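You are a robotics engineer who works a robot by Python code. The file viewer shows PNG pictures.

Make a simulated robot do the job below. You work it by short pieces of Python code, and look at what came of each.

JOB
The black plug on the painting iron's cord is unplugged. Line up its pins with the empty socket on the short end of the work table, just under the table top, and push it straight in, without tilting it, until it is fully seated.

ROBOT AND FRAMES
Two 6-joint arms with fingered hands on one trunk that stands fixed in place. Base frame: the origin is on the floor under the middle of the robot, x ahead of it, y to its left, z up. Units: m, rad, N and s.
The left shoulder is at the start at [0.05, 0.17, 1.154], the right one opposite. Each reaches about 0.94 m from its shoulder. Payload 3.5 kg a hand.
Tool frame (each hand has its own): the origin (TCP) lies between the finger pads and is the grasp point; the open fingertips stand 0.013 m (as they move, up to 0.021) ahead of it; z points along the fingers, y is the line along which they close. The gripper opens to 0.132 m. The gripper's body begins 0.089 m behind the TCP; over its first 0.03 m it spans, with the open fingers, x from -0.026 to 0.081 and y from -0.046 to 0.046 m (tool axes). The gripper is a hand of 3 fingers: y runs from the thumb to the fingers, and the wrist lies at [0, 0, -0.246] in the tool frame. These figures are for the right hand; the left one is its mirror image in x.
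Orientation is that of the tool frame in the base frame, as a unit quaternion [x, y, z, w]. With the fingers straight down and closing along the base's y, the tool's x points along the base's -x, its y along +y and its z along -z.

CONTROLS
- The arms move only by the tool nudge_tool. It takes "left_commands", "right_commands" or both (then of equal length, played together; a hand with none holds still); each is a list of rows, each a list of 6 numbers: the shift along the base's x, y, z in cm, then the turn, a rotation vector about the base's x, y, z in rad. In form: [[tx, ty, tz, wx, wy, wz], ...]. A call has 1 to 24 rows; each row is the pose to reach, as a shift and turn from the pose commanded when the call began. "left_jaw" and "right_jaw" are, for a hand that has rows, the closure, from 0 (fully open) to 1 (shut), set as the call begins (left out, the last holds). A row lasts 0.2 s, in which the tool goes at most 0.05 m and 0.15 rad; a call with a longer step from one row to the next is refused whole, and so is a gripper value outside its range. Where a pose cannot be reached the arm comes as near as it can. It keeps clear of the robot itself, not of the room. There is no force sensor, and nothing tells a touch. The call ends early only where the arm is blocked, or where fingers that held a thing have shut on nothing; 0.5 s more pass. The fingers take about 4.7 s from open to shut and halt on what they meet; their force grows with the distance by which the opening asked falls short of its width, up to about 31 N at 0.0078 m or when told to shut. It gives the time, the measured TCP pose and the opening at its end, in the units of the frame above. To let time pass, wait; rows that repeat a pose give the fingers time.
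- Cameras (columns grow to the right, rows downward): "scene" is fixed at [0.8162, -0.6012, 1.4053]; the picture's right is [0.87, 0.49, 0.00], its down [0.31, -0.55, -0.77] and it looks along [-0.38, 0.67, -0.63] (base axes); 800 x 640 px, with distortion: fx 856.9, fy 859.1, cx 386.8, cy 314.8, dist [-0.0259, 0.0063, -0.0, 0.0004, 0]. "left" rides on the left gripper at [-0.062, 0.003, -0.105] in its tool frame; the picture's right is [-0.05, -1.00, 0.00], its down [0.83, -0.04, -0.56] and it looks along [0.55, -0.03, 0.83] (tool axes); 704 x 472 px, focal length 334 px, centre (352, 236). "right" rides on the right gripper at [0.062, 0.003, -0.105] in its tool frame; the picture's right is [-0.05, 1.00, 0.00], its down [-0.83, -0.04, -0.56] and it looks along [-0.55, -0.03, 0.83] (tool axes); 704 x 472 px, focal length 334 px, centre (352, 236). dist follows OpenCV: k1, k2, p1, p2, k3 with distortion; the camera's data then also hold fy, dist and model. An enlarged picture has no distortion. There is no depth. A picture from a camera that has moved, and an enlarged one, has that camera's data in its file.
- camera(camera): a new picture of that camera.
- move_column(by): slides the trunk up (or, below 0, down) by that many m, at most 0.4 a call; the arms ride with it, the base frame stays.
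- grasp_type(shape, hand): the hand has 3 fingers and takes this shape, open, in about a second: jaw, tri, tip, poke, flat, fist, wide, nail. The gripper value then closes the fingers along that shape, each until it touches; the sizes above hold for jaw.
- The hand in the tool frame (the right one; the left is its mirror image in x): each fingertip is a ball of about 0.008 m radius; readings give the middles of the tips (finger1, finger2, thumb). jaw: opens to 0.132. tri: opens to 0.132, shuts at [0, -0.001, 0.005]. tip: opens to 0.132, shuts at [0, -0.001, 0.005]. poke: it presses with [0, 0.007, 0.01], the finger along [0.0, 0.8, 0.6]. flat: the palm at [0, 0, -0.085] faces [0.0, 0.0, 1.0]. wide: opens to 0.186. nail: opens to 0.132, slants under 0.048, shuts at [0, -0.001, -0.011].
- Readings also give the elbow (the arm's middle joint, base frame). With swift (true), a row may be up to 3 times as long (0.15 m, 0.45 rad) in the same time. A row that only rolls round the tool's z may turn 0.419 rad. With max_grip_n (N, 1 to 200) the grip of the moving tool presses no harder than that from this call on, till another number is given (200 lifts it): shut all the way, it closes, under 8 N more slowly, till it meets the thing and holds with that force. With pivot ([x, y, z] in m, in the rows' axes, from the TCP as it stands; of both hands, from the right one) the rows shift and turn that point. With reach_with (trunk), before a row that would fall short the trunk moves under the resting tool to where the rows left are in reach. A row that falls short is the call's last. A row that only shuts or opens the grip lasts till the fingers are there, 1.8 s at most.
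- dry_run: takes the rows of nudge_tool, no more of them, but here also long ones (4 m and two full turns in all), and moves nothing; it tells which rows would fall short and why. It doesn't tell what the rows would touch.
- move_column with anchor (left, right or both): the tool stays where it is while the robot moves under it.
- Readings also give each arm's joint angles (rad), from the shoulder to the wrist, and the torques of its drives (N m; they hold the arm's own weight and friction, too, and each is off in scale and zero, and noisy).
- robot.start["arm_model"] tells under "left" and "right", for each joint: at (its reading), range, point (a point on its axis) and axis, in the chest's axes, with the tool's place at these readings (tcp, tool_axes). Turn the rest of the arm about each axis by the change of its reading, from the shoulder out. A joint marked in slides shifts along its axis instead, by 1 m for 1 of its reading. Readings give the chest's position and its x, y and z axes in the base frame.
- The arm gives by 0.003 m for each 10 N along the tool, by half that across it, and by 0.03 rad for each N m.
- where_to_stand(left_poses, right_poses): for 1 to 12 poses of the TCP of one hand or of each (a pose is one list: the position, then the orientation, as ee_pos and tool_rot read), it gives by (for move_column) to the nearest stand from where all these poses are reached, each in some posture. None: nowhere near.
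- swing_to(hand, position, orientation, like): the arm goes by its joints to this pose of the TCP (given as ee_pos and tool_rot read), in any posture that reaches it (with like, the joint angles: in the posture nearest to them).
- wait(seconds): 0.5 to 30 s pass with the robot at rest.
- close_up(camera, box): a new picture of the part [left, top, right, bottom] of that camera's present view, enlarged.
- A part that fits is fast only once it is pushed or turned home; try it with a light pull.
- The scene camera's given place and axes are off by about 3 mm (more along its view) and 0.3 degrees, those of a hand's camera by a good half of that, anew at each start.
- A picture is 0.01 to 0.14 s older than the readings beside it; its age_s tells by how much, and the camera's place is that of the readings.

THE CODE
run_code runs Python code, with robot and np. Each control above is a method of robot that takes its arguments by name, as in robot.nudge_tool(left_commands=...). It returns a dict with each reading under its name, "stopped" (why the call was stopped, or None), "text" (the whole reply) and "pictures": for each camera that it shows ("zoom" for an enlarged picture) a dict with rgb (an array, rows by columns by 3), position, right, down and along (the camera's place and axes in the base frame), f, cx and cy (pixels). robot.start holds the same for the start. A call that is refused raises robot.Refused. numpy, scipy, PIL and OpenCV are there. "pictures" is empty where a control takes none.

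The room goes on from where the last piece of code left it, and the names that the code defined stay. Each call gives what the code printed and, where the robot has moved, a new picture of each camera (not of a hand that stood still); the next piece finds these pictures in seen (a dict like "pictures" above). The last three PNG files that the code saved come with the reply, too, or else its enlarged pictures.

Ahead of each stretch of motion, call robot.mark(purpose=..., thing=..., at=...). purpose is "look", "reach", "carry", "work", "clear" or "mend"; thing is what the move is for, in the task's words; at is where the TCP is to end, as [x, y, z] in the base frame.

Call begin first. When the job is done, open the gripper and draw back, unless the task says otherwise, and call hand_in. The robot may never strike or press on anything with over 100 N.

Request:
begin()

```text
The code runs in /workdir/runs/start0.
time_s: 0.0
left_ee_pos: [0.6293, 0.2187, 0.9805]
left_tool_rot: [0.0, 1.0, 0.0, 0.0]
left_opening: 0.1318
left_shape: jaw
left_fingertips: [[-0.012, 0.0745, 0.0052], [0.0125, 0.074, 0.0049], [0.0003, -0.0751, 0.0038]]
left_joint angles: [0.086, 1.698, 0.0, 0.166, 0.0, -1.698, 1.485]
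left_joint torques: [-0.58, 14.57, 0.85, 2.98, -0.14, -0.05, 0.08]
left_elbow: [0.5297, 0.2111, 1.2148]
right_ee_pos: [0.4971, -0.3702, 0.9719]
right_tool_rot: [0.0, 1.0, 0.0, 0.0]
right_opening: 0.132
right_shape: jaw
right_fingertips: [[0.0122, 0.0744, 0.005], [-0.0116, 0.0747, 0.0055], [0.0003, -0.0751, 0.0033]]
right_joint angles: [0.421, 1.703, 0.0, 0.073, 0.0, -1.703, -1.991]
right_joint torques: [0.02, 10.44, 0.59, 2.71, 0.07, 0.02, 0.02]
right_elbow: [0.408, -0.3309, 1.2058]
trunk travel left (down, up): [-0.639, 0.071]
chest position: [0.0007, -0.0011, 1.1518]
chest axes: [[1.0, -0.0002, -0.0002], [0.0002, 1.0, 0.0002], [0.0002, -0.0002, 1.0]]
at 0 s; pictures: scene, right, left
```

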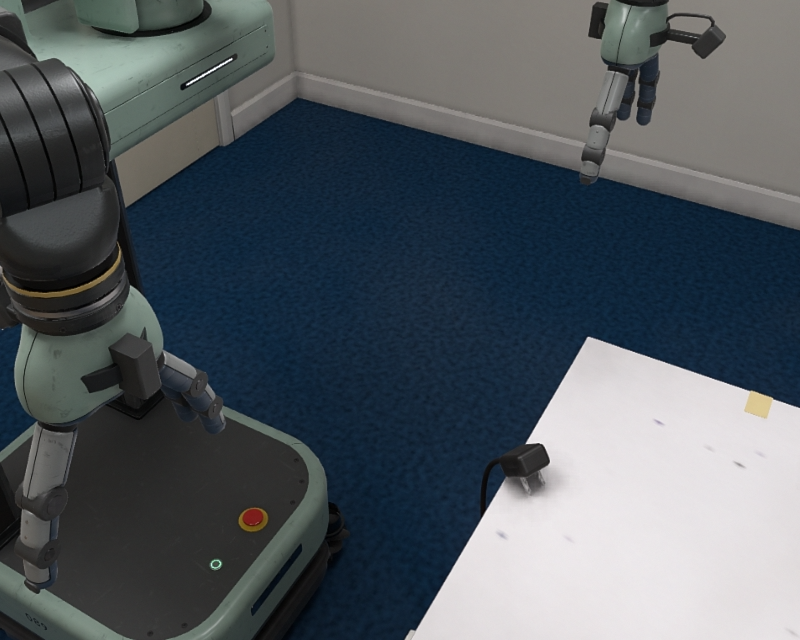

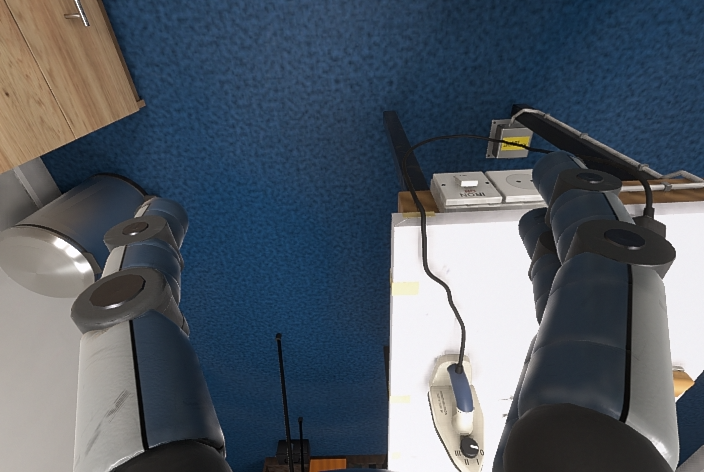

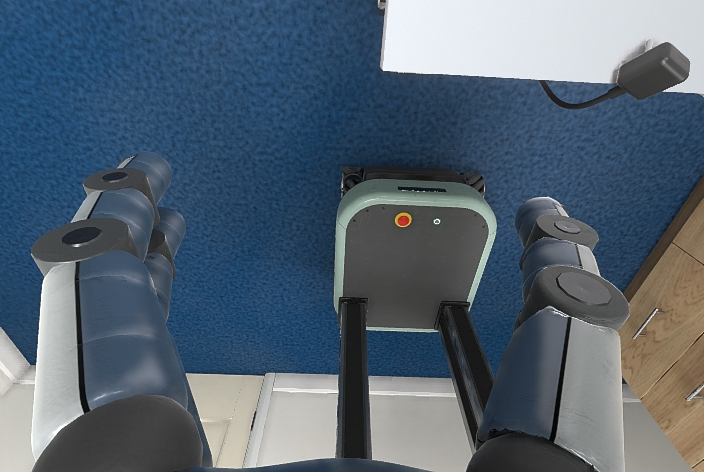

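```python
print(robot.start.keys())
for k,v in robot.start['pictures'].items():
    print(k,{a:b for a,b in v.items() if a!='rgb'})
print(robot.start['arm_model'])
from PIL import Image
r=robot.close_up(camera='scene',box=[460,410,590,514]); Image.fromarray(r['pictures']['zoom']['rgb']).save('a.png'); z1=r['pictures']['zoom']; print(r['text'])
r=robot.close_up(camera='right',box=[400,100,700,300]); Image.fromarray(r['pictures']['zoom']['rgb']).save('b.png'); z2=r['pictures']['zoom']
r=robot.close_up(camera='left',box=[574,20,704,120]); Image.fromarray(r['pictures']['zoom']['rgb']).save('c.png'); z3=r['pictures']['zoom']
for z in (z1,z2,z3): print({a:(b if a!='rgb' else b.shape) for a,b in z.items()})
```

```text
dict_keys(['stopped', 'text', 'time_s', 'left_ee_pos', 'left_tool_rot', 'left_opening', 'left_shape', 'left_fingertips', 'left_joint angles', 'left_joint torques', 'left_elbow', 'right_ee_pos', 'right_tool_rot', 'right_opening', 'right_shape', 'right_fingertips', 'right_joint angles', 'right_joint torques', 'right_elbow', 'trunk travel left (down, up)', 'chest position', 'chest axes', 'pictures', 'arm_model'])
scene {'position': array([ 0.8162, -0.6012,  1.4053]), 'right': array([0.8705, 0.4922, 0.    ]), 'down': array([ 0.3123, -0.5522, -0.773 ]), 'along': array([-0.3805,  0.6729, -0.6344]), 'f': 856.9, 'cx': 386.8, 'cy': 314.8, 'fy': 859.1, 'dist': array([-0.0259,  0.0063, -0.    ,  0.0004,  0.    ]), 'model': 'radial', 'age_s': 0.091}
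right {'position': array([ 0.4356, -0.3662,  1.076 ]), 'right': array([ 5.260e-02,  9.986e-01, -5.000e-04]), 'down': array([ 0.8307, -0.0435,  0.555 ]), 'along': array([ 0.5542, -0.0295, -0.8319]), 'f': 334.5, 'cx': 352.0, 'cy': 236.0, 'age_s': 0.025}
left {'position': array([0.6913, 0.2219, 1.0854]), 'right': array([ 5.270e-02, -9.986e-01,  4.000e-04]), 'down': array([-0.831 , -0.0437,  0.5544]), 'along': array([-0.5537, -0.0296, -0.8322]), 'f': 334.5, 'cx': 352.0, 'cy': 236.0, 'age_s': 0.039}
{'left': {'at': [0.08517, 1.69768, 0.00017, 0.16563, 0.0, -1.69768, 1.48545], 'range': [[-1.8675, 1.8675], [0.66323, 2.40855], [0.0, 0.0], [0.0, 0.27925], [-2.86234, 2.86234], [-2.00713, 2.00713], [-3.00197, 3.00197]], 'point': [[0.0498, 0.1702, -0.1293], [0.0498, 0.1702, 0.0007], [0.3463, 0.1955, 0.0387], [0.5298, 0.2112, 0.0622], [0.5298, 0.2112, 0.0622], [0.6286, 0.2196, 0.0749], [0.6287, 0.2196, 0.0099]], 'axis': [[-0.0002, 0.0002, 1.0], [0.085, -0.9964, 0.0002], [0.0, 0.0, 0.0], [0.9884, 0.0844, 0.1266], [-0.9884, -0.0844, -0.1266], [0.085, -0.9964, 0.0001], [-0.0001, 0.0001, 1.0]], 'slides': [False, False, False, True, False, False, False], 'tcp': [0.6287, 0.2196, -0.1715], 'tool_axes': [[-1.0, 0.0002, -0.0001], [0.0002, 1.0, -0.0001], [0.0001, -0.0001, -1.0]]}, 'right': {'at': [0.42028, 1.70274, 0.0, 0.07418, 0.0, -1.70274, -1.9909], 'range': [[-1.8675, 1.8675], [0.66323, 2.40855], [0.0, 0.0], [0.0, 0.27925], [-2.86234, 2.86234], [-2.00713, 2.00713], [-3.00197, 3.00197]], 'point': [[0.0498, -0.1698, -0.1293], [0.0498, -0.1698, 0.0007], [0.3213, -0.2911, 0.0403], [0.4065, -0.3292, 0.0527], [0.4065, -0.3292, 0.0527], [0.497, -0.3696, 0.0658], [0.497, -0.3697, 0.0008]], 'axis': [[0.0002, -0.0002, -1.0], [-0.408, -0.913, 0.0001], [0.0, 0.0, 0.0], [0.905, -0.4044, 0.1317], [0.905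, -0.4044, 0.1317], [-0.408, -0.913, 0.0002], [0.0001, -0.0002, -1.0]], 'slides': [False, False, False, True, False, False, False], 'tcp': [0.497, -0.3697, -0.1805], 'tool_axes': [[-1.0, 0.0002, -0.0001], [0.0002, 1.0, -0.0002], [0.0001, -0.0002, -1.0]]}}
6.13 times; it has an f, cx and cy of its own
{'position': array([ 0.8162, -0.6012,  1.4053]), 'right': array([0.8705, 0.4922, 0.    ]), 'down': array([ 0.3123, -0.5522, -0.773 ]), 'along': array([-0.3805,  0.6729, -0.6344]), 'f': 5255.4, 'cx': -449.5, 'cy': -582.3, 'age_s': 0.091, 'rgb': (640, 800, 3)}
{'position': array([ 0.4356, -0.3662,  1.076 ]), 'right': array([ 5.260e-02,  9.986e-01, -5.000e-04]), 'down': array([ 0.8307, -0.0435,  0.555 ]), 'along': array([ 0.5542, -0.0295, -0.8319]), 'f': 784.9, 'cx': -112.6, 'cy': 320.5, 'age_s': 0.025, 'rgb': (472, 704, 3)}
{'position': array([0.6913, 0.2219, 1.0854]), 'right': array([ 5.270e-02, -9.986e-01,  4.000e-04]), 'down': array([-0.831 , -0.0437,  0.5544]), 'along': array([-0.5537, -0.0296, -0.8322]), 'f': 1578.7, 'cx': -957.4, 'cy': 1019.5, 'age_s': 0.039, 'rgb': (472, 704, 3)}
at 0 s; pictures: a.png, b.png, c.png
```

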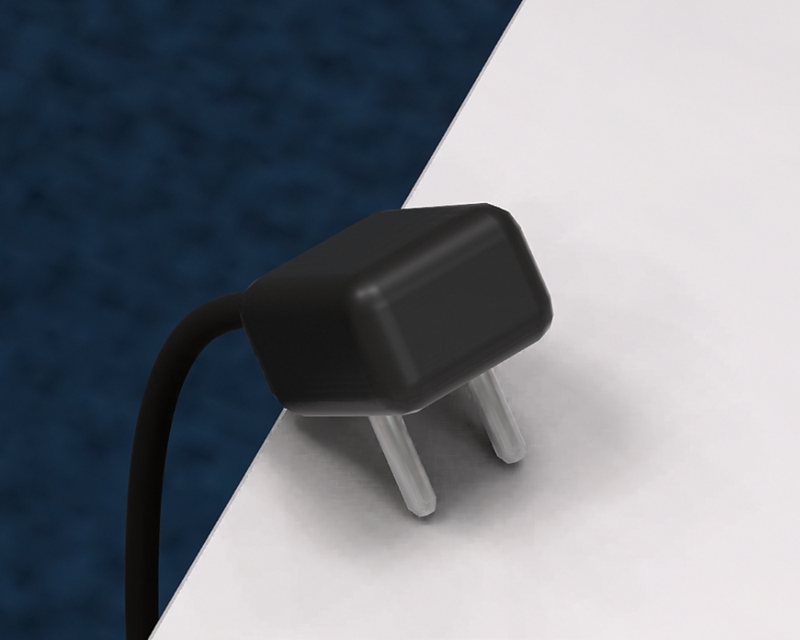

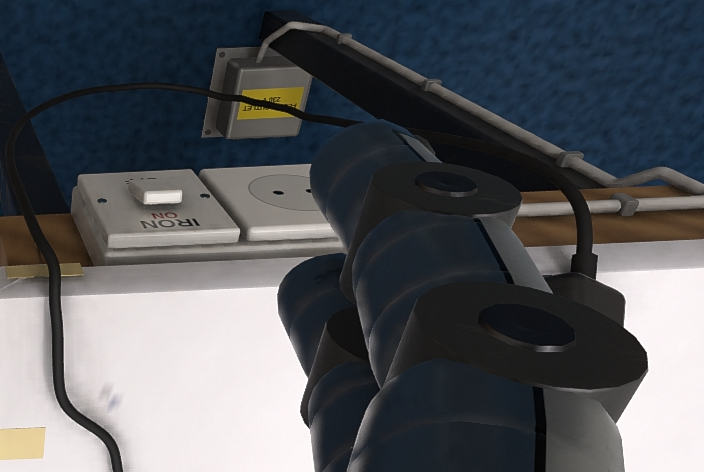

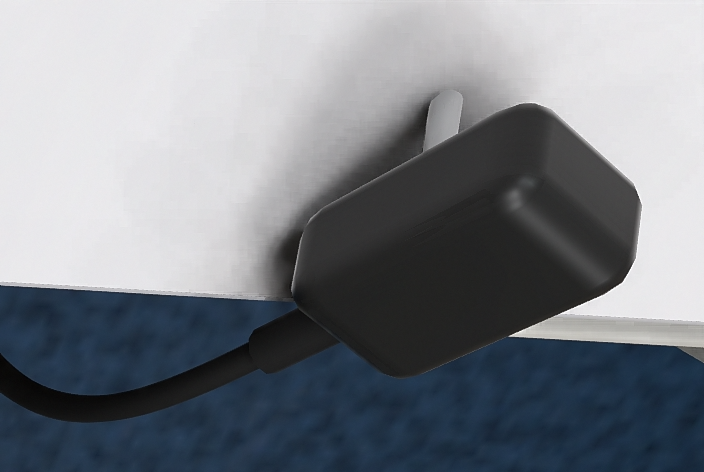

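```python
import cv2
from scipy.spatial.transform import Rotation as Rot
np.set_printoptions(precision=4,suppress=True)
def ray(c,u,v):
    if 'dist' in c:
        K=np.array([[c['f'],0,c['cx']],[0,c['fy'],c['cy']],[0,0,1]])
        x,y=cv2.undistortPoints(np.array([[[u,v]]],float),K,np.array(c['dist']))[0,0]
    else:
        x=(u-c['cx'])/c['f'];y=(v-c['cy'])/c['f']
    d=c['along']+x*c['right']+y*c['down']
    return np.array(c['position']),d/np.linalg.norm(d)
def proj(c,P):
    P=np.atleast_2d(P)-c['position']
    z=P@c['along'];x=P@c['right']/z;y=P@c['down']/z
    if 'dist' in c:
        r2=x*x+y*y;k=1+c['dist'][0]*r2+c['dist'][1]*r2*r2;x=x*k;y=y*k
    return np.c_[c['cx']+c['f']*x,c['cy']+c.get('fy',c['f'])*y]
def tri(*obs):
    A=np.zeros((3,3));b=np.zeros(3);rs=[ray(*o) for o in obs]
    for o,d in rs:
        M=np.eye(3)-np.outer(d,d);A+=M;b+=M@o
    p=np.linalg.solve(A,b)
    return p,[np.linalg.norm(np.cross(p-o,d)) for o,d in rs]
def onpl(c,u,v,ax,val):
    o,d=ray(c,u,v);return o+d*(val-o[ax])/d[ax]
S=robot.start['pictures']
print('corner',tri((S['scene'],589,337),(S['left'],381,70)))
print('far pin tip',tri((z1,512,452),(z3,447,105)))
print('top corner',tri((z1,487,222),(z3,520,195)))
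def zoom(cam,box,name=None):
    z=robot.close_up(camera=cam,box=box)['pictures']['zoom']
    if name: Image.fromarray(z['rgb']).save(name)
    return z
z4=zoom('right',[420,150,560,244],'a.png')
z5=zoom('scene',[360,560,460,640],'b.png')
z6=zoom('left',[340,0,470,87],'c.png')
```

```text
corner (array([0.6468, 0.1919, 0.7355]), [np.float64(0.0012825090641631844), np.float64(0.0012825090641626672)])
far pin tip (array([ 0.6822, -0.0467,  0.7388]), [np.float64(0.0014237756957318883), np.float64(0.0014237756957319774)])
top corner (array([ 0.67  , -0.0372,  0.7773]), [np.float64(0.00195193532370021), np.float64(0.001951935323700448)])
at 0 s; pictures: a.png, b.png, c.png
```

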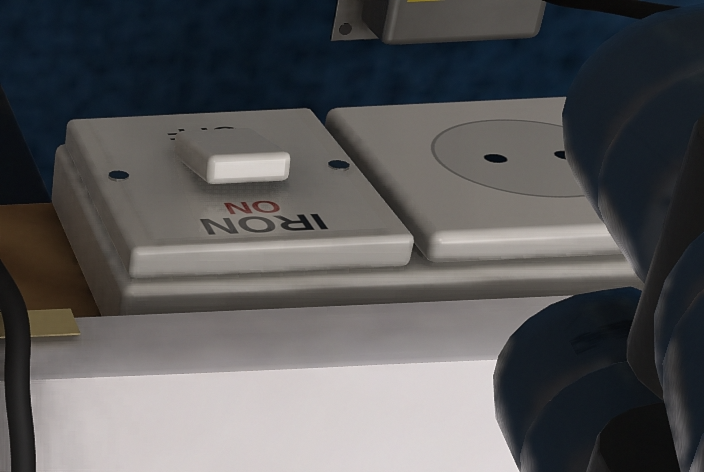

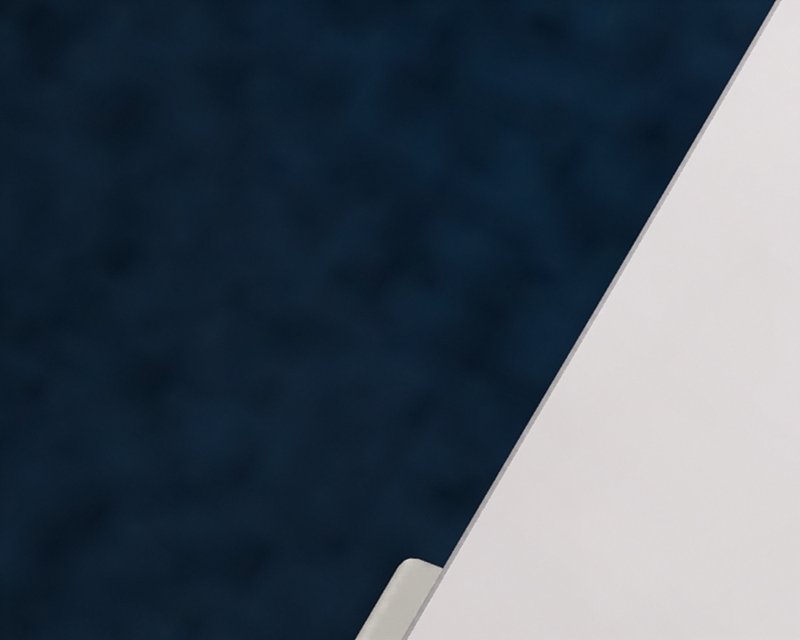

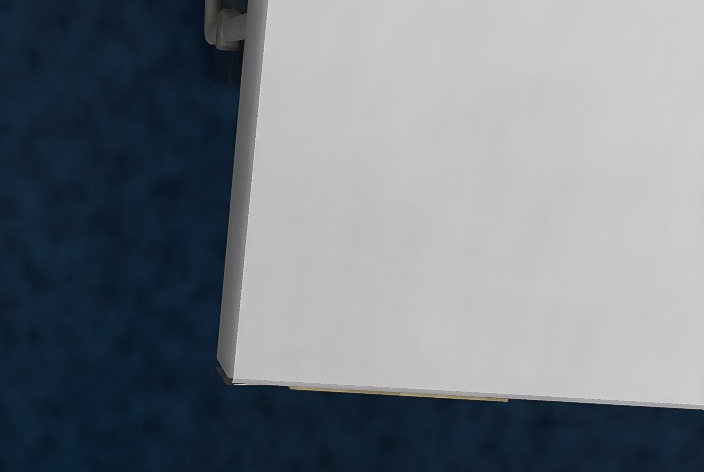

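```python
zt=0.7355
for n,c,u,v in [('near',z1,422,503),('far',z1,511,449),('farL',z3,447,104)]:
    print(n,onpl(c,u,v,2,zt+0.0024))
print('edge scene',onpl(z1,524,0,2,zt),onpl(z1,150,640,2,zt),onpl(z5,409,640,2,zt))
print('edge left',onpl(z3,0,283,2,zt),onpl(z3,704,322,2,zt),onpl(z6,233,379,2,zt))
print('edge right',onpl(z4,32,379,2,zt),onpl(z4,497,360,2,zt),onpl(S['right'],392,226,2,zt))
for x in (0.62,0.625,0.63,0.635):
    print(x,'hole',onpl(z4,495,158,0,x),'plate top',onpl(z4,428,233,0,x),'plate bot',onpl(z4,332,108,0,x),'sw',onpl(z4,70,120,0,x),onpl(z4,312,108,0,x), 'scene corner',onpl(z5,402,561,0,x))
def enh(z,name,g=0.5,s=1):
    im=(255*(z['rgb']/255.)**g).astype(np.uint8)
    im=cv2.resize(im,None,fx=s,fy=s,interpolation=cv2.INTER_CUBIC)
    Image.fromarray(im).save(name)
z7=zoom('right',[590,170,704,246])
enh(z1,'a.png');enh(z3,'b.png');enh(z7,'c.png')
```

```text
near [ 0.6719 -0.0629  0.7379]
far [ 0.6803 -0.0455  0.7379]
farL [ 0.6838 -0.047   0.7379]
edge scene [0.6444 0.0526 0.7355] [ 0.6446 -0.1071  0.7355] [ 0.6451 -0.2569  0.7355]
edge left [0.6483 0.0246 0.7355] [ 0.6487 -0.123   0.7355] [0.6482 0.1901 0.7355]
edge right [ 0.652  -0.2886  0.7355] [ 0.6524 -0.179   0.7355] [ 0.6505 -0.3296  0.7355]
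0.62 hole [ 0.62   -0.1695  0.6936] plate top [ 0.62   -0.1999  0.7311] plate bot [ 0.62   -0.1979  0.6588] sw [ 0.62   -0.2666  0.6584] [ 0.62   -0.2029  0.6582] scene corner [ 0.62   -0.2089  0.6588]
0.625 hole [ 0.625  -0.1642  0.6833] plate top [ 0.625  -0.1954  0.7217] plate bot [ 0.625  -0.1933  0.6475] sw [ 0.625  -0.2639  0.647 ] [ 0.625  -0.1985  0.6469] scene corner [ 0.625  -0.2189  0.6779]
0.63 hole [ 0.63   -0.1588  0.6729] plate top [ 0.63   -0.1909  0.7123] plate bot [ 0.63   -0.1887  0.6362] sw [ 0.63   -0.2612  0.6357] [ 0.63   -0.194   0.6356] scene corner [ 0.63   -0.2289  0.6969]
0.635 hole [ 0.635  -0.1535  0.6625] plate top [ 0.635  -0.1864  0.703 ] plate bot [ 0.635  -0.1842  0.6249] sw [ 0.635  -0.2585  0.6244] [ 0.635  -0.1896  0.6242] scene corner [ 0.635  -0.2389  0.7159]
at 0 s; pictures: a.png, b.png, c.png
```

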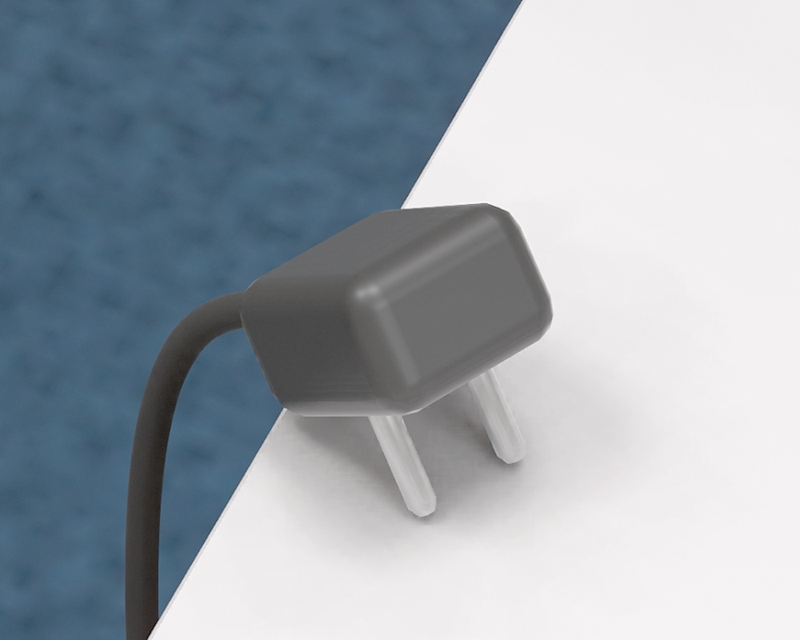

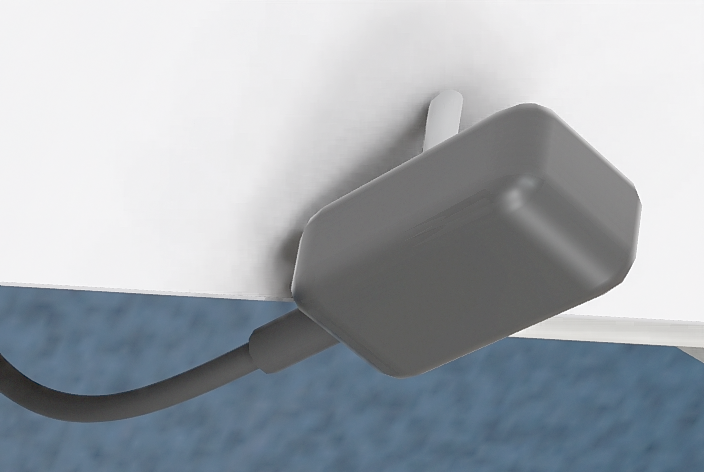

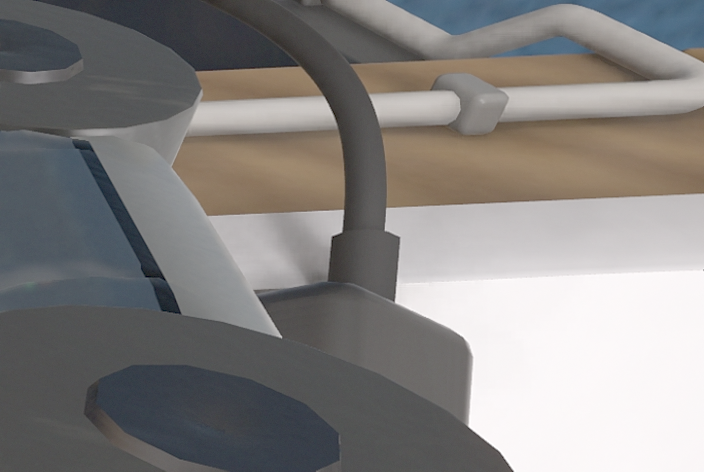

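```python
from scipy.optimize import least_squares
from scipy.spatial import ConvexHull
# plug frame: origin at the face between the pins; z along pins; y along pin line; x toward the cord
pts1=np.array([(241,300),(244,288),(256,278),(300,253),(340,231),(375,212),(400,209),(450,206),(487,203),(510,211),(521,230),(537,267),(551,300),(553,320),(545,337),(520,352),(460,386),(420,409),(403,415),(350,416),(305,416),(285,408),(274,393),(260,362),(245,327)],float)
pts3=np.array([(291,290),(296,262),(301,235),(309,218),(325,206),(380,176),(480,123),(512,106),(526,103),(543,106),(590,143),(633,182),(641,205),(639,235),(636,258),(625,281),(600,297),(550,320),(480,349),(420,374),(402,378),(385,374),(345,343),(300,307)],float)
def corners(d):
    W,T,h,L,r=d
    return np.array([[x,y,z] for x in(-h+r,L-h-r) for y in(-W/2+r,W/2-r) for z in(-T+r,-r)])
def raybox(c,uv,p,R,d):
    # distance of each ray to the rounded box (signed approx)
    out=[]
    C=corners(d)@R.T+p
    for u,v in uv:
        o,dr=ray(c,u,v)
        e1=np.cross(dr,[0.3,0.2,0.9]);e1/=np.linalg.norm(e1);e2=np.cross(dr,e1)
        q=np.c_[(C-o)@e1,(C-o)@e2]*1000
        h=cv2.convexHull(q.astype(np.float32),returnPoints=False)[:,0]
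        Q=q[h];A=Q;B=np.roll(Q,-1,0)
        t=np.clip(-(A*(B-A)).sum(1)/((B-A)**2).sum(1),0,1)
        ds=np.linalg.norm(A+t[:,None]*(B-A),axis=1).min()
        cr=A[:,0]*B[:,1]-A[:,1]*B[:,0]
        if (cr>0).all() or (cr<0).all(): ds=-ds
        out.append(ds-d[4]*1000)
    return np.array(out)
def ptres(c,uv,P):
    z=(P-c['position'])@c['along']
    return (proj(c,P)[0]-uv)*z/c['f']*1000
def lineres(c,uv,P,dirn):
    o,dr=ray(c,*uv);n=np.cross(dr,dirn);n/=np.linalg.norm(n);return [(P-o)@n*1000]
R0=np.diag([-1.,1,-1])
def unpack(x):
    R=(Rot.from_euler('ZYX',x[3:6])).as_matrix()@R0
    return x[:3],R,x[6:11],x[11],x[12:15]
def res(x):
    p,R,d,pl,off=unpack(x)
    r=[raybox(z1,pts1,p+off,R,d),raybox(z3,pts3,p,R,d)]
    tipn=p+R@[0,-0.0095,pl-0.0024];tipf=p+R@[0,0.0095,pl-0.0024]
    r+= [ptres(z1,(422,503),tipn+off),ptres(z1,(511,449),tipf+off),ptres(z3,(447,106),tipf)]
    r+= [lineres(z1,(386,420),tipn+off,R[:,2]),lineres(z1,(482,380),tipf+off,R[:,2]),lineres(z3,(442,140),tipf,R[:,2])]
    r+= [off*1000*0.05,[x[5]*20]]
    return np.concatenate(r)
x0=np.r_[0.668,-0.05,0.757,-0.45,-0.5,0,0.03,0.022,0.012,0.045,0.004,0.019,0,0,0]
f=least_squares(res,x0,x_scale=np.r_[[.001]*3,[.02]*3,[.001]*9],diff_step=None)
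print(f.x,np.degrees(f.x[3:6]),np.abs(f.fun).max(),f.fun.std())
p,R,d,pl,off=unpack(f.x)
print(R);print(corners(d)@R.T+p); print(p+R@[0,0,pl-0.0024])
```

```text
[ 0.6688 -0.0512  0.7486 -0.4661 -0.787   0.0047  0.0358  0.0239  0.0201
  0.04    0.0058  0.0193 -0.0031  0.0006  0.0035] [-26.7069 -45.0942   0.2669] 0.3298548561047829 0.13465607202988203
[[-0.6306  0.4465  0.6348]
 [ 0.3173  0.8948 -0.3141]
 [-0.7083  0.0033 -0.7059]]
[[ 0.661  -0.0609  0.7715]
 [ 0.6688 -0.0648  0.7628]
 [ 0.6718 -0.0392  0.7716]
 [ 0.6796 -0.0431  0.7629]
 [ 0.643  -0.0519  0.7514]
 [ 0.6508 -0.0558  0.7427]
 [ 0.6539 -0.0302  0.7514]
 [ 0.6617 -0.0341  0.7427]]
[ 0.6795 -0.0565  0.7367]
at 0 s; pictures: none, as the robot has not moved
```

```python
AM=robot.start['arm_model']
chest=np.array(robot.start['chest position'])
def fk(hand,q,chest=chest):
    m=AM[hand];T=np.eye(4)
    for i in range(7):
        a=np.array(m['axis'][i]);dq=q[i]-m['at'][i];M=np.eye(4)
        if np.linalg.norm(a)<.5: continue
        a=a/np.linalg.norm(a)
        if m['slides'][i]: M[:3,3]=a*dq
        else:
            Rr=Rot.from_rotvec(a*dq).as_matrix();pt=np.array(m['point'][i]);M[:3,:3]=Rr;M[:3,3]=pt-Rr@pt
        T=T@M
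    return T[:3,:3]@m['tcp']+T[:3,3]+chest, T[:3,:3]@np.array(m['tool_axes']).T
def ik(hand,P,Rm,q0):
    idx=[0,1,3,4,5,6]
    def r(x):
        q=np.zeros(7);q[idx]=x;p_,R_=fk(hand,q)
        return np.r_[(p_-P)*5,Rot.from_matrix(R_@Rm.T).as_rotvec(),1e-4*(x-np.array(q0)[idx])]
    s=least_squares(r,np.array(q0)[idx]);q=np.zeros(7);q[idx]=s.x;return q
from scipy.spatial.transform import Slerp
def seg(P0,Ra,P1,Rb,n):
    sl=Slerp([0,1],Rot.from_matrix([Ra,Rb]))
    return [(P0+(P1-P0)*t,sl(t).as_matrix()) for t in np.linspace(0,1,n+1)[1:]]
Rg=Rot.from_euler('ZYX',[f.x[3],f.x[4],0]).as_matrix()@R0
pp=p+off*0.5
Pg=pp+Rg@[0,0,-0.023];Ppre=Pg-Rg[:,2]*0.075
Ps=np.array(robot.start['left_ee_pos'])
print(Pg,Ppre)
Pins=np.array([0.638-0.023,-0.14,0.657])
path=seg(Ps,R0,Ppre,Rg,6)+seg(Ppre,Rg,Pg,Rg,2)+seg(Pg,Rg,Pg+[-0.02,0,0.03],Rg,1)+seg(Pg+[-0.02,0,0.03],Rg,Pins-[0.08,0,0],R0,12)+seg(Pins-[0.08,0,0],R0,Pins,R0,2)
q=robot.start['left_joint angles']
for P,Rm in path:
    q=ik('left',P,Rm,q);print(P,q)
```

```text
[ 0.6527 -0.0436  0.7666] [ 0.6053 -0.0197  0.8195]
[0.6253 0.179  0.9537] [ 0.0341  1.6539  0.      0.1256  0.0394 -1.5278  1.4638]
[0.6213 0.1392 0.9268] [-0.0204  1.5944  0.      0.0896  0.0759 -1.3411  1.4353]
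[0.6173 0.0995 0.9   ] [-0.0783  1.518   0.      0.0594  0.1122 -1.137   1.3978]
[0.6133 0.0598 0.8732] [-0.1395  1.4247  0.      0.037   0.1539 -0.9162  1.3469]
[0.6093 0.02   0.8463] [-0.2038  1.3176  0.      0.0245  0.2131 -0.6831  1.2712]
[ 0.6053 -0.0197  0.8195] [-0.27    1.2035  0.      0.0233  0.3249 -0.4468  1.1365]
[ 0.629  -0.0316  0.793 ] [-0.2817  1.1713  0.      0.0574  0.3293 -0.4129  1.1365]
[ 0.6527 -0.0436  0.7666] [-0.2922  1.1435  0.      0.092   0.3335 -0.3835  1.1366]
[ 0.6327 -0.0436  0.7966] [-0.3051  1.1837  0.      0.0626  0.2832 -0.4182  1.1967]
[ 0.6246 -0.0516  0.7849] [-0.339   1.1868  0.      0.0682  0.154  -0.472   1.3753]
[ 0.6164 -0.0596  0.7733] [-0.371   1.1895  0.      0.0754  0.0636 -0.5335  1.5161]
[ 0.6083 -0.0677  0.7617] [-0.4007  1.1916  0.      0.0841  0.0029 -0.5991  1.6284]
[ 0.6001 -0.0757  0.75  ] [-0.4281  1.1928  0.      0.094  -0.0361 -0.6664  1.7199]
[ 0.592  -0.0838  0.7384] [-0.4531  1.1931  0.      0.1051 -0.0591 -0.7339  1.7963]
[ 0.5839 -0.0918  0.7268] [-0.4757  1.1923  0.      0.1173 -0.0702 -0.8006  1.8617]
[ 0.5757 -0.0998  0.7151] [-0.4961  1.1903  0.      0.1304 -0.0722 -0.8659  1.919 ]
[ 0.5676 -0.1079  0.7035] [-0.5142  1.187   0.      0.1444 -0.0671 -0.9293  1.9702]
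[ 0.5594 -0.1159  0.6919] [-0.5303  1.1826  0.      0.159  -0.0565 -0.9907  2.0168]
[ 0.5513 -0.1239  0.6803] [-0.5445  1.1768  0.      0.1743 -0.0412 -1.05    2.0599]
[ 0.5431 -0.132   0.6686] [-0.5569  1.1698  0.      0.1901 -0.0222 -1.107   2.1003]
[ 0.535 -0.14   0.657] [-0.5678  1.1615  0.      0.2063  0.     -1.1617  2.1386]
[ 0.575 -0.14   0.657] [-0.5324  1.1821  0.      0.2377  0.     -1.1823  2.1033]
[ 0.615 -0.14   0.657] [-0.5009  1.2012  0.      0.2701  0.     -1.2014  2.0717]
at 0 s; pictures: none, as the robot has not moved
```

```python
Rins=np.array([[0,0,1.],[0,1,0],[-1,0,0]])
path=seg(Ps,R0,Ppre,Rg,6)+seg(Ppre,Rg,Pg,Rg,2)+seg(Pg,Rg,Pg+[-0.02,0,0.03],Rg,1)+seg(Pg+[-0.02,0,0.03],Rg,Pins-[0.08,0,0],Rins,16)+seg(Pins-[0.08,0,0],Rins,Pins,Rins,2)
q=robot.start['left_joint angles']
for P,Rm in path:
    q=ik('left',P,Rm,q);print(P,q)
def rows(path,P0,Ra):
    return [list(map(float,np.r_[(P-P0)*100,Rot.from_matrix(Rm@Ra.T).as_rotvec()])) for P,Rm in path]
r=robot.dry_run(left_commands=rows(path[5:],Ps,R0));print(r['text'])
```

```text
[0.6253 0.179  0.9537] [ 0.0341  1.6539  0.      0.1256  0.0394 -1.5278  1.4638]
[0.6213 0.1392 0.9268] [-0.0204  1.5944  0.      0.0896  0.0759 -1.3411  1.4353]
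[0.6173 0.0995 0.9   ] [-0.0783  1.518   0.      0.0594  0.1122 -1.137   1.3978]
[0.6133 0.0598 0.8732] [-0.1395  1.4247  0.      0.037   0.1539 -0.9162  1.3469]
[0.6093 0.02   0.8463] [-0.2038  1.3176  0.      0.0245  0.2131 -0.6831  1.2712]
[ 0.6053 -0.0197  0.8195] [-0.27    1.2035  0.      0.0233  0.3249 -0.4468  1.1365]
[ 0.629  -0.0316  0.793 ] [-0.2817  1.1713  0.      0.0574  0.3293 -0.4129  1.1365]
[ 0.6527 -0.0436  0.7666] [-0.2922  1.1435  0.      0.092   0.3335 -0.3835  1.1366]
[ 0.6327 -0.0436  0.7966] [-0.3051  1.1837  0.      0.0626  0.2832 -0.4182  1.1967]
[ 0.6266 -0.0496  0.7878] [-0.3352  1.1399  0.      0.0577  0.2252 -0.3143  1.2791]
[ 0.6205 -0.0556  0.7791] [-0.3674  1.0954  0.      0.0548  0.0946 -0.2127  1.4359]
[ 0.6144 -0.0617  0.7704] [-0.4018  1.0508  0.      0.054  -0.2763 -0.1231  1.8349]
[ 0.6083 -0.0677  0.7617] [-0.4381  1.0071  0.      0.0554 -1.2737 -0.0952  2.8625]
[ 0.6022 -0.0737  0.7529] [-0.4765  0.9644  0.      0.0589 -1.941  -0.1637  3.5621]
[ 0.5961 -0.0797  0.7442] [-0.5165  0.9235  0.      0.0646 -2.1474 -0.2602  3.8028]
[ 0.59   -0.0858  0.7355] [-0.5576  0.8847  0.      0.0722 -2.2218 -0.3614  3.9133]
[ 0.5839 -0.0918  0.7268] [-0.5996  0.8487  0.      0.0818 -2.2481 -0.4627  3.9772]
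[ 0.5778 -0.0978  0.7181] [-0.642   0.8155  0.      0.0931 -2.2519 -0.5623  4.0198]
[ 0.5716 -0.1038  0.7093] [-0.6844  0.7855  0.      0.1062 -2.2435 -0.6596  4.0511]
[ 0.5655 -0.1099  0.7006] [-0.7263  0.7586  0.      0.1207 -2.228  -0.7542  4.0756]
[ 0.5594 -0.1159  0.6919] [-0.7673  0.7348  0.      0.1366 -2.2082 -0.8459  4.0957]
[ 0.5533 -0.1219  0.6832] [-0.8069  0.7139  0.      0.1536 -2.186  -0.9346  4.113 ]
[ 0.5472 -0.1279  0.6744] [-0.8448  0.6958  0.      0.1718 -2.1624 -1.0204  4.1282]
[ 0.5411 -0.134   0.6657] [-0.8807  0.6803  0.      0.1908 -2.1385 -1.1033  4.1419]
[ 0.535 -0.14   0.657] [-0.9144  0.667   0.      0.2106 -2.1149 -1.1836  4.1546]
[ 0.575 -0.14   0.657] [-0.8381  0.6981  0.      0.2268 -2.1741 -1.1263  4.1546]
[ 0.615 -0.14   0.657] [-0.771   0.7301  0.      0.2449 -2.2249 -1.0719  4.1546]
left hand would fall short: row 8, 9, 10, 11, 12, 13, 14, 15, 16, 17, 18, 19, 20, 21, 22 (row 8: the arm can't take that pose from this posture; short by 0.009 m and 0.035 rad; the last pose is in reach with the trunk moved by -0.3 m; with reach_with the robot looks for a place from which the rows are in reach)
left fingertips at the last pose, as now bent (base frame): [[0.62, -0.065, 0.67], [0.62, -0.065, 0.646], [0.619, -0.214, 0.658]]
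at 0 s; pictures: scene
```

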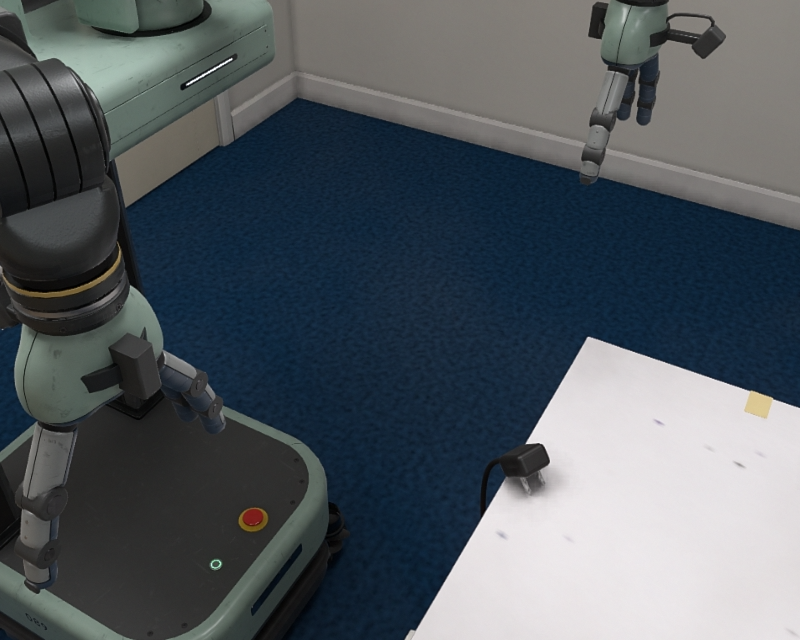

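```python
qa=ik('left',Pg+[-0.02,0,0.025],Rg,[-0.3,1.18,0,0.06,0.28,-0.42,1.2])
qb=ik('left',Pins-[0.06,0,0],Rins,[-0.85,0.69,0,0.22,1.0,1.15,1.0])
print(qa,qb)
car=[fk('left',qa+(qb-qa)*t) for t in np.linspace(0,1,15)]
for P,Rm in car: print(P,Rm[:,2],P+Rm[:,2]*0.042)
path=[(Ppre,Rg),(Pg,Rg)]+car+[(Pins,Rins)]
r=robot.dry_run(left_commands=rows(path,Ps,R0));print(r['text'])
```

```text
[-0.3051  1.1741  0.      0.0645  0.2893 -0.4091  1.19  ] [-0.8752  0.6822  0.      0.2186  0.9962  1.1547  1.013 ]
[ 0.6327 -0.0436  0.7916] [ 0.6327 -0.3183 -0.7059] [ 0.6593 -0.0569  0.7619]
[ 0.6403 -0.069   0.7849] [ 0.6752 -0.3471 -0.6509] [ 0.6687 -0.0836  0.7576]
[ 0.6457 -0.0919  0.7781] [ 0.7153 -0.367  -0.5947] [ 0.6758 -0.1073  0.7532]
[ 0.6491 -0.112   0.771 ] [ 0.7533 -0.3777 -0.5383] [ 0.6807 -0.1278  0.7484]
[ 0.6504 -0.1292  0.7633] [ 0.7895 -0.3792 -0.4826] [ 0.6835 -0.1451  0.743 ]
[ 0.6497 -0.1434  0.755 ] [ 0.8238 -0.3716 -0.4281] [ 0.6843 -0.159   0.737 ]
[ 0.647  -0.1545  0.7459] [ 0.8561 -0.3553 -0.3754] [ 0.683  -0.1694  0.7302]
[ 0.6424 -0.1626  0.7362] [ 0.8861 -0.3308 -0.3245] [ 0.6796 -0.1765  0.7226]
[ 0.6359 -0.1676  0.7258] [ 0.9136 -0.2989 -0.2756] [ 0.6742 -0.1802  0.7142]
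[ 0.6273 -0.1697  0.7148] [ 0.9382 -0.2602 -0.2283] [ 0.6667 -0.1806  0.7052]
[ 0.6168 -0.1689  0.7033] [ 0.9593 -0.2157 -0.1825] [ 0.6571 -0.178   0.6956]
[ 0.6043 -0.1654  0.6916] [ 0.9765 -0.1663 -0.1374] [ 0.6453 -0.1723  0.6858]
[ 0.5898 -0.1592  0.6798] [ 0.9893 -0.1131 -0.0924] [ 0.6314 -0.164   0.6759]
[ 0.5734 -0.1507  0.6682] [ 0.9973 -0.0573 -0.0469] [ 0.6152 -0.1531  0.6662]
[ 0.555 -0.14   0.657] [1. 0. 0.] [ 0.597 -0.14   0.657]
left hand would fall short: row 9, 10, 11, 12, 13, 14, 15, 16, 17, 18 (row 9: the arm would meet the robot's body; short by 0.013 m and 0.07 rad; the last pose is in reach with the trunk moved by -0.3 m; with reach_with the robot looks for a place from which the rows are in reach)
left fingertips at the last pose, as now bent (base frame): [[0.62, -0.065, 0.67], [0.62, -0.065, 0.646], [0.619, -0.214, 0.658]]
at 0 s; pictures: scene
```

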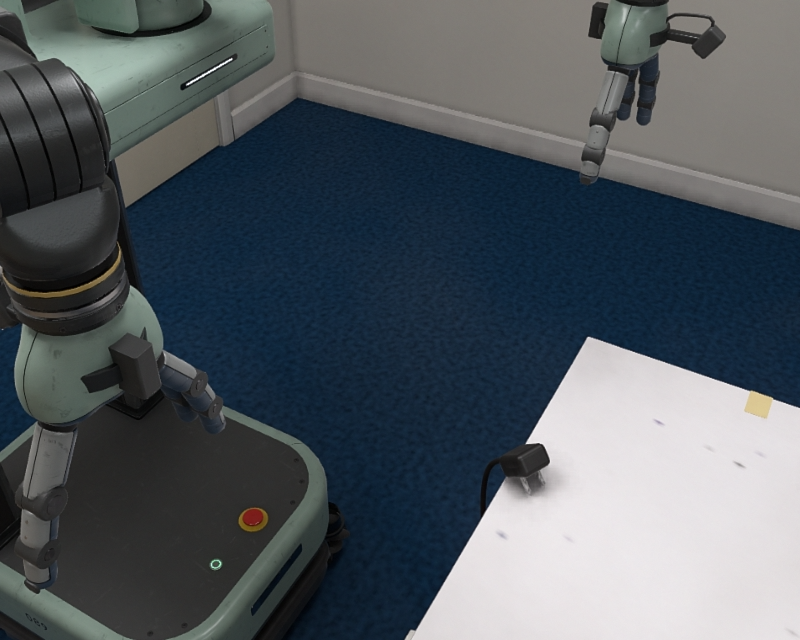

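```python
def pose(P,Rm): return list(map(float,np.r_[P,Rot.from_matrix(Rm).as_quat()]))
r=robot.where_to_stand(left_poses=[pose(Ppre,Rg),pose(Pg,Rg),pose(Pins-[0.06,0,0.01],Rins),pose(Pins+[0.01,0,-0.01],Rins)]);print(r['text'])
def ikpos(P,q0):
    idx=[0,1,3]
    def r(x):
        q=np.array(q0,float);q[idx]=x;return fk('left',q)[0]-P
    s=least_squares(r,np.array(q0)[idx]);q=np.array(q0,float);q[idx]=s.x;return q
for dz in (0.16,0.2,0.23,0.26,0.3):
    U=np.array([0,0,dz])
    qp=ik('left',Ppre+U,Rg,[-0.3,1.5,0,0.06,0.28,-0.8,1.2])
    qa=ik('left',Pg+U+[-0.02,0,0.02],Rg,[-0.3,1.5,0,0.06,0.28,-0.8,1.2])
    qb=ik('left',Pins+U-[0.06,0,0.005],Rins,[-0.85,0.69,0,0.22,1.0,1.15,1.0])
    print(dz,qp,qa,qb)
    car=[fk('left',qa+(qb-qa)*t) for t in np.linspace(0,1,15)]
    path=[(Ppre+U,Rg),(Pg+U,Rg)]+car+[(Pins+U,Rins)]
    r=robot.dry_run(left_commands=rows(path,Ps,R0));print(r['text'].split('\n')[0])
```

```text
by: None
0.16 [-0.27    1.5727  0.     -0.0062  0.1926 -0.8048  1.297 ] [-0.3051  1.4989  0.      0.0281  0.1718 -0.7259  1.3275] [-0.8752  0.8686  0.      0.1074  1.0766  1.0595  0.8336]
left hand would fall short: row 1, 13, 14, 15, 16, 17, 18 (row 1: joint 3 at its end (1 is at the shoulder); short by 0.023 m and 0.087 rad; the last pose is in reach with the trunk moved by -0.15 m; with reach_with the robot looks for a place from which the rows are in reach)
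0.2 [-0.27    1.669   0.     -0.0042  0.1771 -0.8995  1.3205] [-0.3051  1.5883  0.      0.027   0.1568 -0.8141  1.3485] [-0.8753  0.9294  0.      0.0825  1.1079  1.0314  0.7712]
left hand would fall short: row 1, 14, 15, 16, 17, 18 (row 1: joint 3 at its end (1 is at the shoulder); short by 0.016 m and 0.07 rad; the last pose is in reach with the trunk moved by -0.1 m; with reach_with the robot looks for a place from which the rows are in reach)
0.23 [-0.27    1.7402  0.     -0.0002  0.1681 -0.9696  1.3357] [-0.3051  1.6552  0.      0.0285  0.1478 -0.8803  1.362 ] [-0.8753  0.979   0.      0.0652  1.1353  1.0099  0.7188]
left hand would fall short: row 1, 15, 16, 17, 18 (row 1: joint 3 at its end (1 is at the shoulder); short by 0.006 m and 0.017 rad; the last pose is in reach with the trunk moved by -0.05 m; with reach_with the robot looks for a place from which the rows are in reach)
0.26 [-0.27    1.8097  0.      0.0059  0.1609 -1.0382  1.3492] [-0.3051  1.7214  0.      0.0321  0.1404 -0.9457  1.3741] [-0.8753  1.0321  0.      0.0491  1.1665  0.9882  0.6612]
left hand would fall short: row 16, 17, 18 (row 16: the arm would meet the robot's body; short by 0.02 m and 0.07 rad; the last pose is in reach with the trunk moved by -0.05 m; with reach_with the robot looks for a place from which the rows are in reach)
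0.3 [-0.27    1.8987  0.      0.0171  0.1534 -1.1261  1.365 ] [-0.3051  1.8075  0.      0.0398  0.1327 -1.0311  1.3881] [-0.8753  1.1085  0.      0.0299  1.2148  0.9599  0.5754]
left hand would fall short: row 17 (row 17: the arm would meet the robot's body; short by 0.021 m and 0.07 rad; another posture of the arm reaches the last pose; with reach_with the robot looks for a place from which the rows are in reach)
at 0 s; pictures: scene
```

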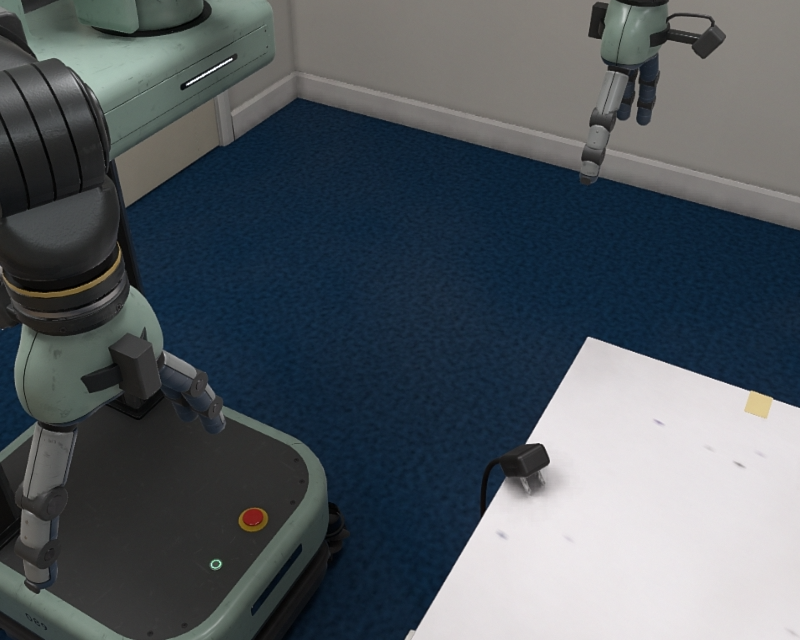

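```python
from scipy.interpolate import CubicSpline
def bez(Cp,t):
    Cp=[np.array(c,float) for c in Cp]
    while len(Cp)>1: Cp=[a+(b-a)*t for a,b in zip(Cp[:-1],Cp[1:])]
    return Cp[0]
def ease(n):
    t=np.linspace(0,1,n+1)[1:];return t*t*(3-2*t)
Ppre=Pg-Rg[:,2]*0.04+[0,0,0.012]
for dz in (0.32,0.34,0.36):
    U=np.array([0,0,dz])
    qa=ik('left',Pg+U,Rg,[-0.3,1.5,0,0.06,0.28,-0.8,1.2])
    Pe=Pins-[0.06,0,0.0]
    qb=ik('left',Pe+U,Rins,[-0.85,0.69,0,0.22,1.0,1.15,1.0])
    car=[];qs=[]
    for t in np.linspace(0,1,21)[1:]:
        P=bez([Pg,Pg+[-0.02,0,0.04],[0.57,-0.09,0.78],Pe],t)+U
        s=np.clip((t-0.1)/0.9,0,1)
        q=ikpos(P,qa+(qb-qa)*s);qs.append(q);car.append(fk('left',q))
    qs=np.array(qs);print(dz,qs[:,3])
    path=[(Ppre+U,Rg),(Pg+U,Rg)]+car+[(Pins+U,Rins)]
    r=robot.dry_run(left_commands=rows(path,Ps,R0));print(r['text'].split('\n')[0])
r=robot.dry_run(left_commands=rows([(Ppre+[0,0,h],Rg) for h in np.linspace(0,0.36,13)],Ps,R0));print(r['text'].split('\n')[0])
```

```text
0.32 [ 0.0546  0.0507  0.0296  0.0106 -0.0064 -0.0213 -0.034  -0.0447 -0.0532
 -0.0595 -0.0636 -0.0654 -0.0649 -0.0618 -0.0561 -0.0475 -0.0359 -0.021
 -0.0027  0.0194]
left hand would fall short: row 7, 8, 9, 10, 11, 12, 13, 14, 15, 16, 17, 18, 19, 20, 21, 22, 23 (row 7: joint 3 at its end (1 is at the shoulder); short by 0.004 m and 0.052 rad; another posture of the arm reaches the last pose; with reach_with the robot looks for a place from which the rows are in reach)
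0.34 [ 0.0597  0.0559  0.0339  0.014  -0.0038 -0.0194 -0.0329 -0.0443 -0.0535
 -0.0605 -0.0653 -0.0677 -0.0678 -0.0654 -0.0603 -0.0524 -0.0415 -0.0273
 -0.0096  0.0118]
left hand would fall short: row 7, 8, 9, 10, 11, 12, 13, 14, 15, 16, 17, 18, 19, 20, 21, 22, 23 (row 7: joint 3 at its end (1 is at the shoulder); short by 0.003 m and 0.035 rad; another posture of the arm reaches the last pose; with reach_with the robot looks for a place from which the rows are in reach)
0.36 [ 0.0655  0.0619  0.039   0.0183 -0.0003 -0.0168 -0.0311 -0.0432 -0.053
 -0.0607 -0.0661 -0.0693 -0.07   -0.0682 -0.0638 -0.0566 -0.0463 -0.0328
 -0.0158  0.005 ]
left hand would fall short: row 8, 9, 10, 11, 12, 13, 14, 15, 16, 17, 18, 19, 20, 21, 22, 23 (row 8: joint 3 at its end (1 is at the shoulder); short by 0.009 m and 0.105 rad; another posture of the arm reaches the last pose; with reach_with the robot looks for a place from which the rows are in reach)
every row is in reach
at 0 s; pictures: scene
```

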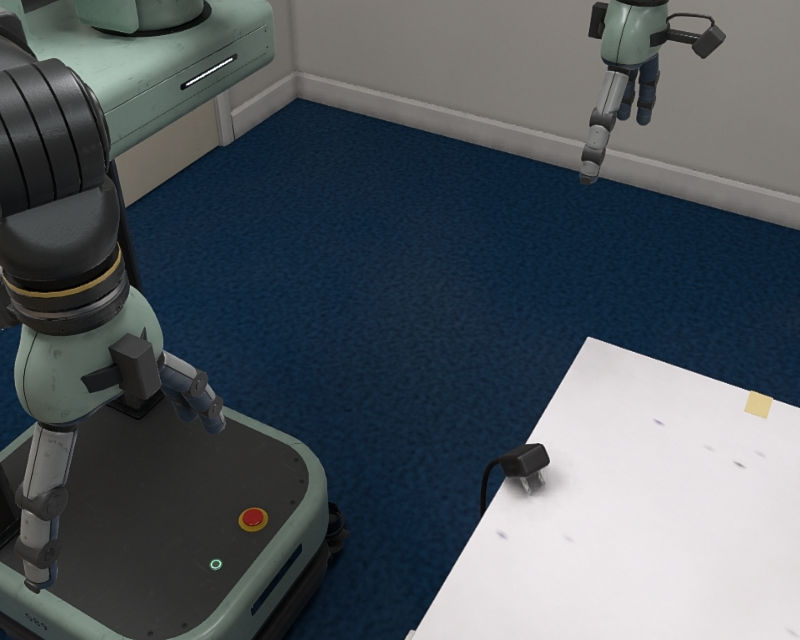

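```python
def carry_plan(P0,Ra,Pe,U,n=20,qa=None):
    if qa is None: qa=ik('left',P0+U,Ra,[-0.3,1.5,0,0.06,0.28,-0.8,1.2])
    ql=ik('left',P0+U+[-0.012,0,0.025],Ra,qa)
    qb=ik('left',Pe+U,Rins,[-0.85,1.1,0,0.02,1.2,1.0,0.6])
    qs=[]
    for t in ease(n):
        s=np.clip((t-0.08)/0.92,0,1)
        q=qa+(qb-qa)*s
        Pw=bez([P0,P0+[-0.02,0,0.05],[0.62,-0.16,Pe[2]],Pe],t)+U
        idx=[0,1,3]
        def r(x):
            qq=q.copy();qq[idx]=x;return (fk('left',qq)[0]-Pw)*[1,1.3,2]
        lo=min(0.008,qb[3]-1e-4)
        sol=least_squares(r,np.maximum(q[idx],[-9,0,lo+1e-3]),bounds=([-2,0,lo],[2,3,0.27]));q[idx]=sol.x;qs.append(q)
    return np.array(qs)
U=np.array([0,0,0.19])
qs=carry_plan(Pg,Rg,np.array([0.555,-0.14,0.795]),U)
car=[fk('left',q) for q in qs]
for q,(P,Rm) in zip(qs,car): print(q,P-U,P-U+Rm[:,2]*0.042)
path=seg(Ps,R0,Ppre+U,Rg,2)+[(Pg+U,Rg)]+car+[(np.array([0.62,-0.14,0.795])+U,Rins)]
r=robot.dry_run(left_commands=rows(path,Ps,R0));print(r['text'].split('\n')[0])
```

```text
[-0.2924  1.5249  0.      0.0458  0.1803 -0.7521  1.315 ] [ 0.6523 -0.0436  0.7676] [ 0.6789 -0.057   0.738 ]
[-0.2933  1.5294  0.      0.0439  0.1803 -0.7521  1.315 ] [ 0.6511 -0.0438  0.7706] [ 0.6778 -0.0573  0.7411]
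[-0.2957  1.536   0.      0.0411  0.1803 -0.7521  1.315 ] [ 0.6491 -0.0448  0.7749] [ 0.676  -0.0584  0.7456]
[-0.2955  1.53    0.      0.033   0.2085 -0.708   1.2937] [ 0.6467 -0.0471  0.7799] [ 0.6745 -0.0615  0.7519]
[-0.2958  1.5062  0.      0.02    0.2698 -0.6121  1.2472] [ 0.6437 -0.0511  0.7851] [ 0.6732 -0.0669  0.7597]
[-0.3039  1.4751  0.      0.0081  0.34   -0.5023  1.194 ] [ 0.6402 -0.0573  0.7899] [ 0.6715 -0.0742  0.7674]
[-0.3208  1.4388  0.      0.008   0.4172 -0.3816  1.1356] [ 0.6461 -0.068   0.7932] [ 0.679  -0.0856  0.7739]
[-0.349   1.3991  0.      0.008   0.4997 -0.2525  1.0731] [ 0.649  -0.0801  0.7956] [ 0.6834 -0.098   0.7796]
[-0.3886  1.3582  0.      0.008   0.5857 -0.118   1.0079] [ 0.6483 -0.0929  0.7972] [ 0.6842 -0.1106  0.7844]
[-0.4382  1.3184  0.      0.008   0.6735  0.0193  0.9414] [ 0.6439 -0.1056  0.7979] [ 0.6811 -0.1225  0.7881]
[-0.4956  1.2817  0.      0.008   0.7613  0.1566  0.8749] [ 0.6362 -0.1173  0.798 ] [ 0.6746 -0.1329  0.7907]
[-0.5578  1.2497  0.      0.008   0.8473  0.2912  0.8097] [ 0.6257 -0.1272  0.7976] [ 0.6651 -0.1411  0.7925]
[-0.6214  1.2235  0.      0.008   0.9298  0.4202  0.7472] [ 0.6133 -0.1347  0.797 ] [ 0.6534 -0.1466  0.7936]
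[-0.6831  1.2033  0.      0.008   1.0071  0.541   0.6887] [ 0.5998 -0.1396  0.7964] [ 0.6407 -0.1492  0.7942]
[-0.7397  1.1891  0.      0.008   1.0772  0.6507  0.6356] [ 0.5864 -0.1419  0.7959] [ 0.6277 -0.1493  0.7946]
[-0.7889  1.1799  0.      0.008   1.1386  0.7467  0.5891] [ 0.5738 -0.1422  0.7956] [ 0.6155 -0.1474  0.7949]
[-0.826   1.1767  0.      0.0115  1.1894  0.8261  0.5506] [ 0.5663 -0.1422  0.7952] [ 0.6082 -0.1453  0.7949]
[-0.853   1.1759  0.      0.0141  1.2278  0.8863  0.5215] [ 0.5603 -0.1414  0.795 ] [ 0.6023 -0.1428  0.7949]
[-0.8696  1.1761  0.      0.0157  1.2522  0.9244  0.503 ] [ 0.5564 -0.1404  0.795 ] [ 0.5984 -0.1408  0.795 ]
[-0.8753  1.1763  0.      0.0162  1.2607  0.9377  0.4966] [ 0.555 -0.14   0.795] [ 0.597 -0.14   0.795]
every row is in reach
at 0 s; pictures: scene
```

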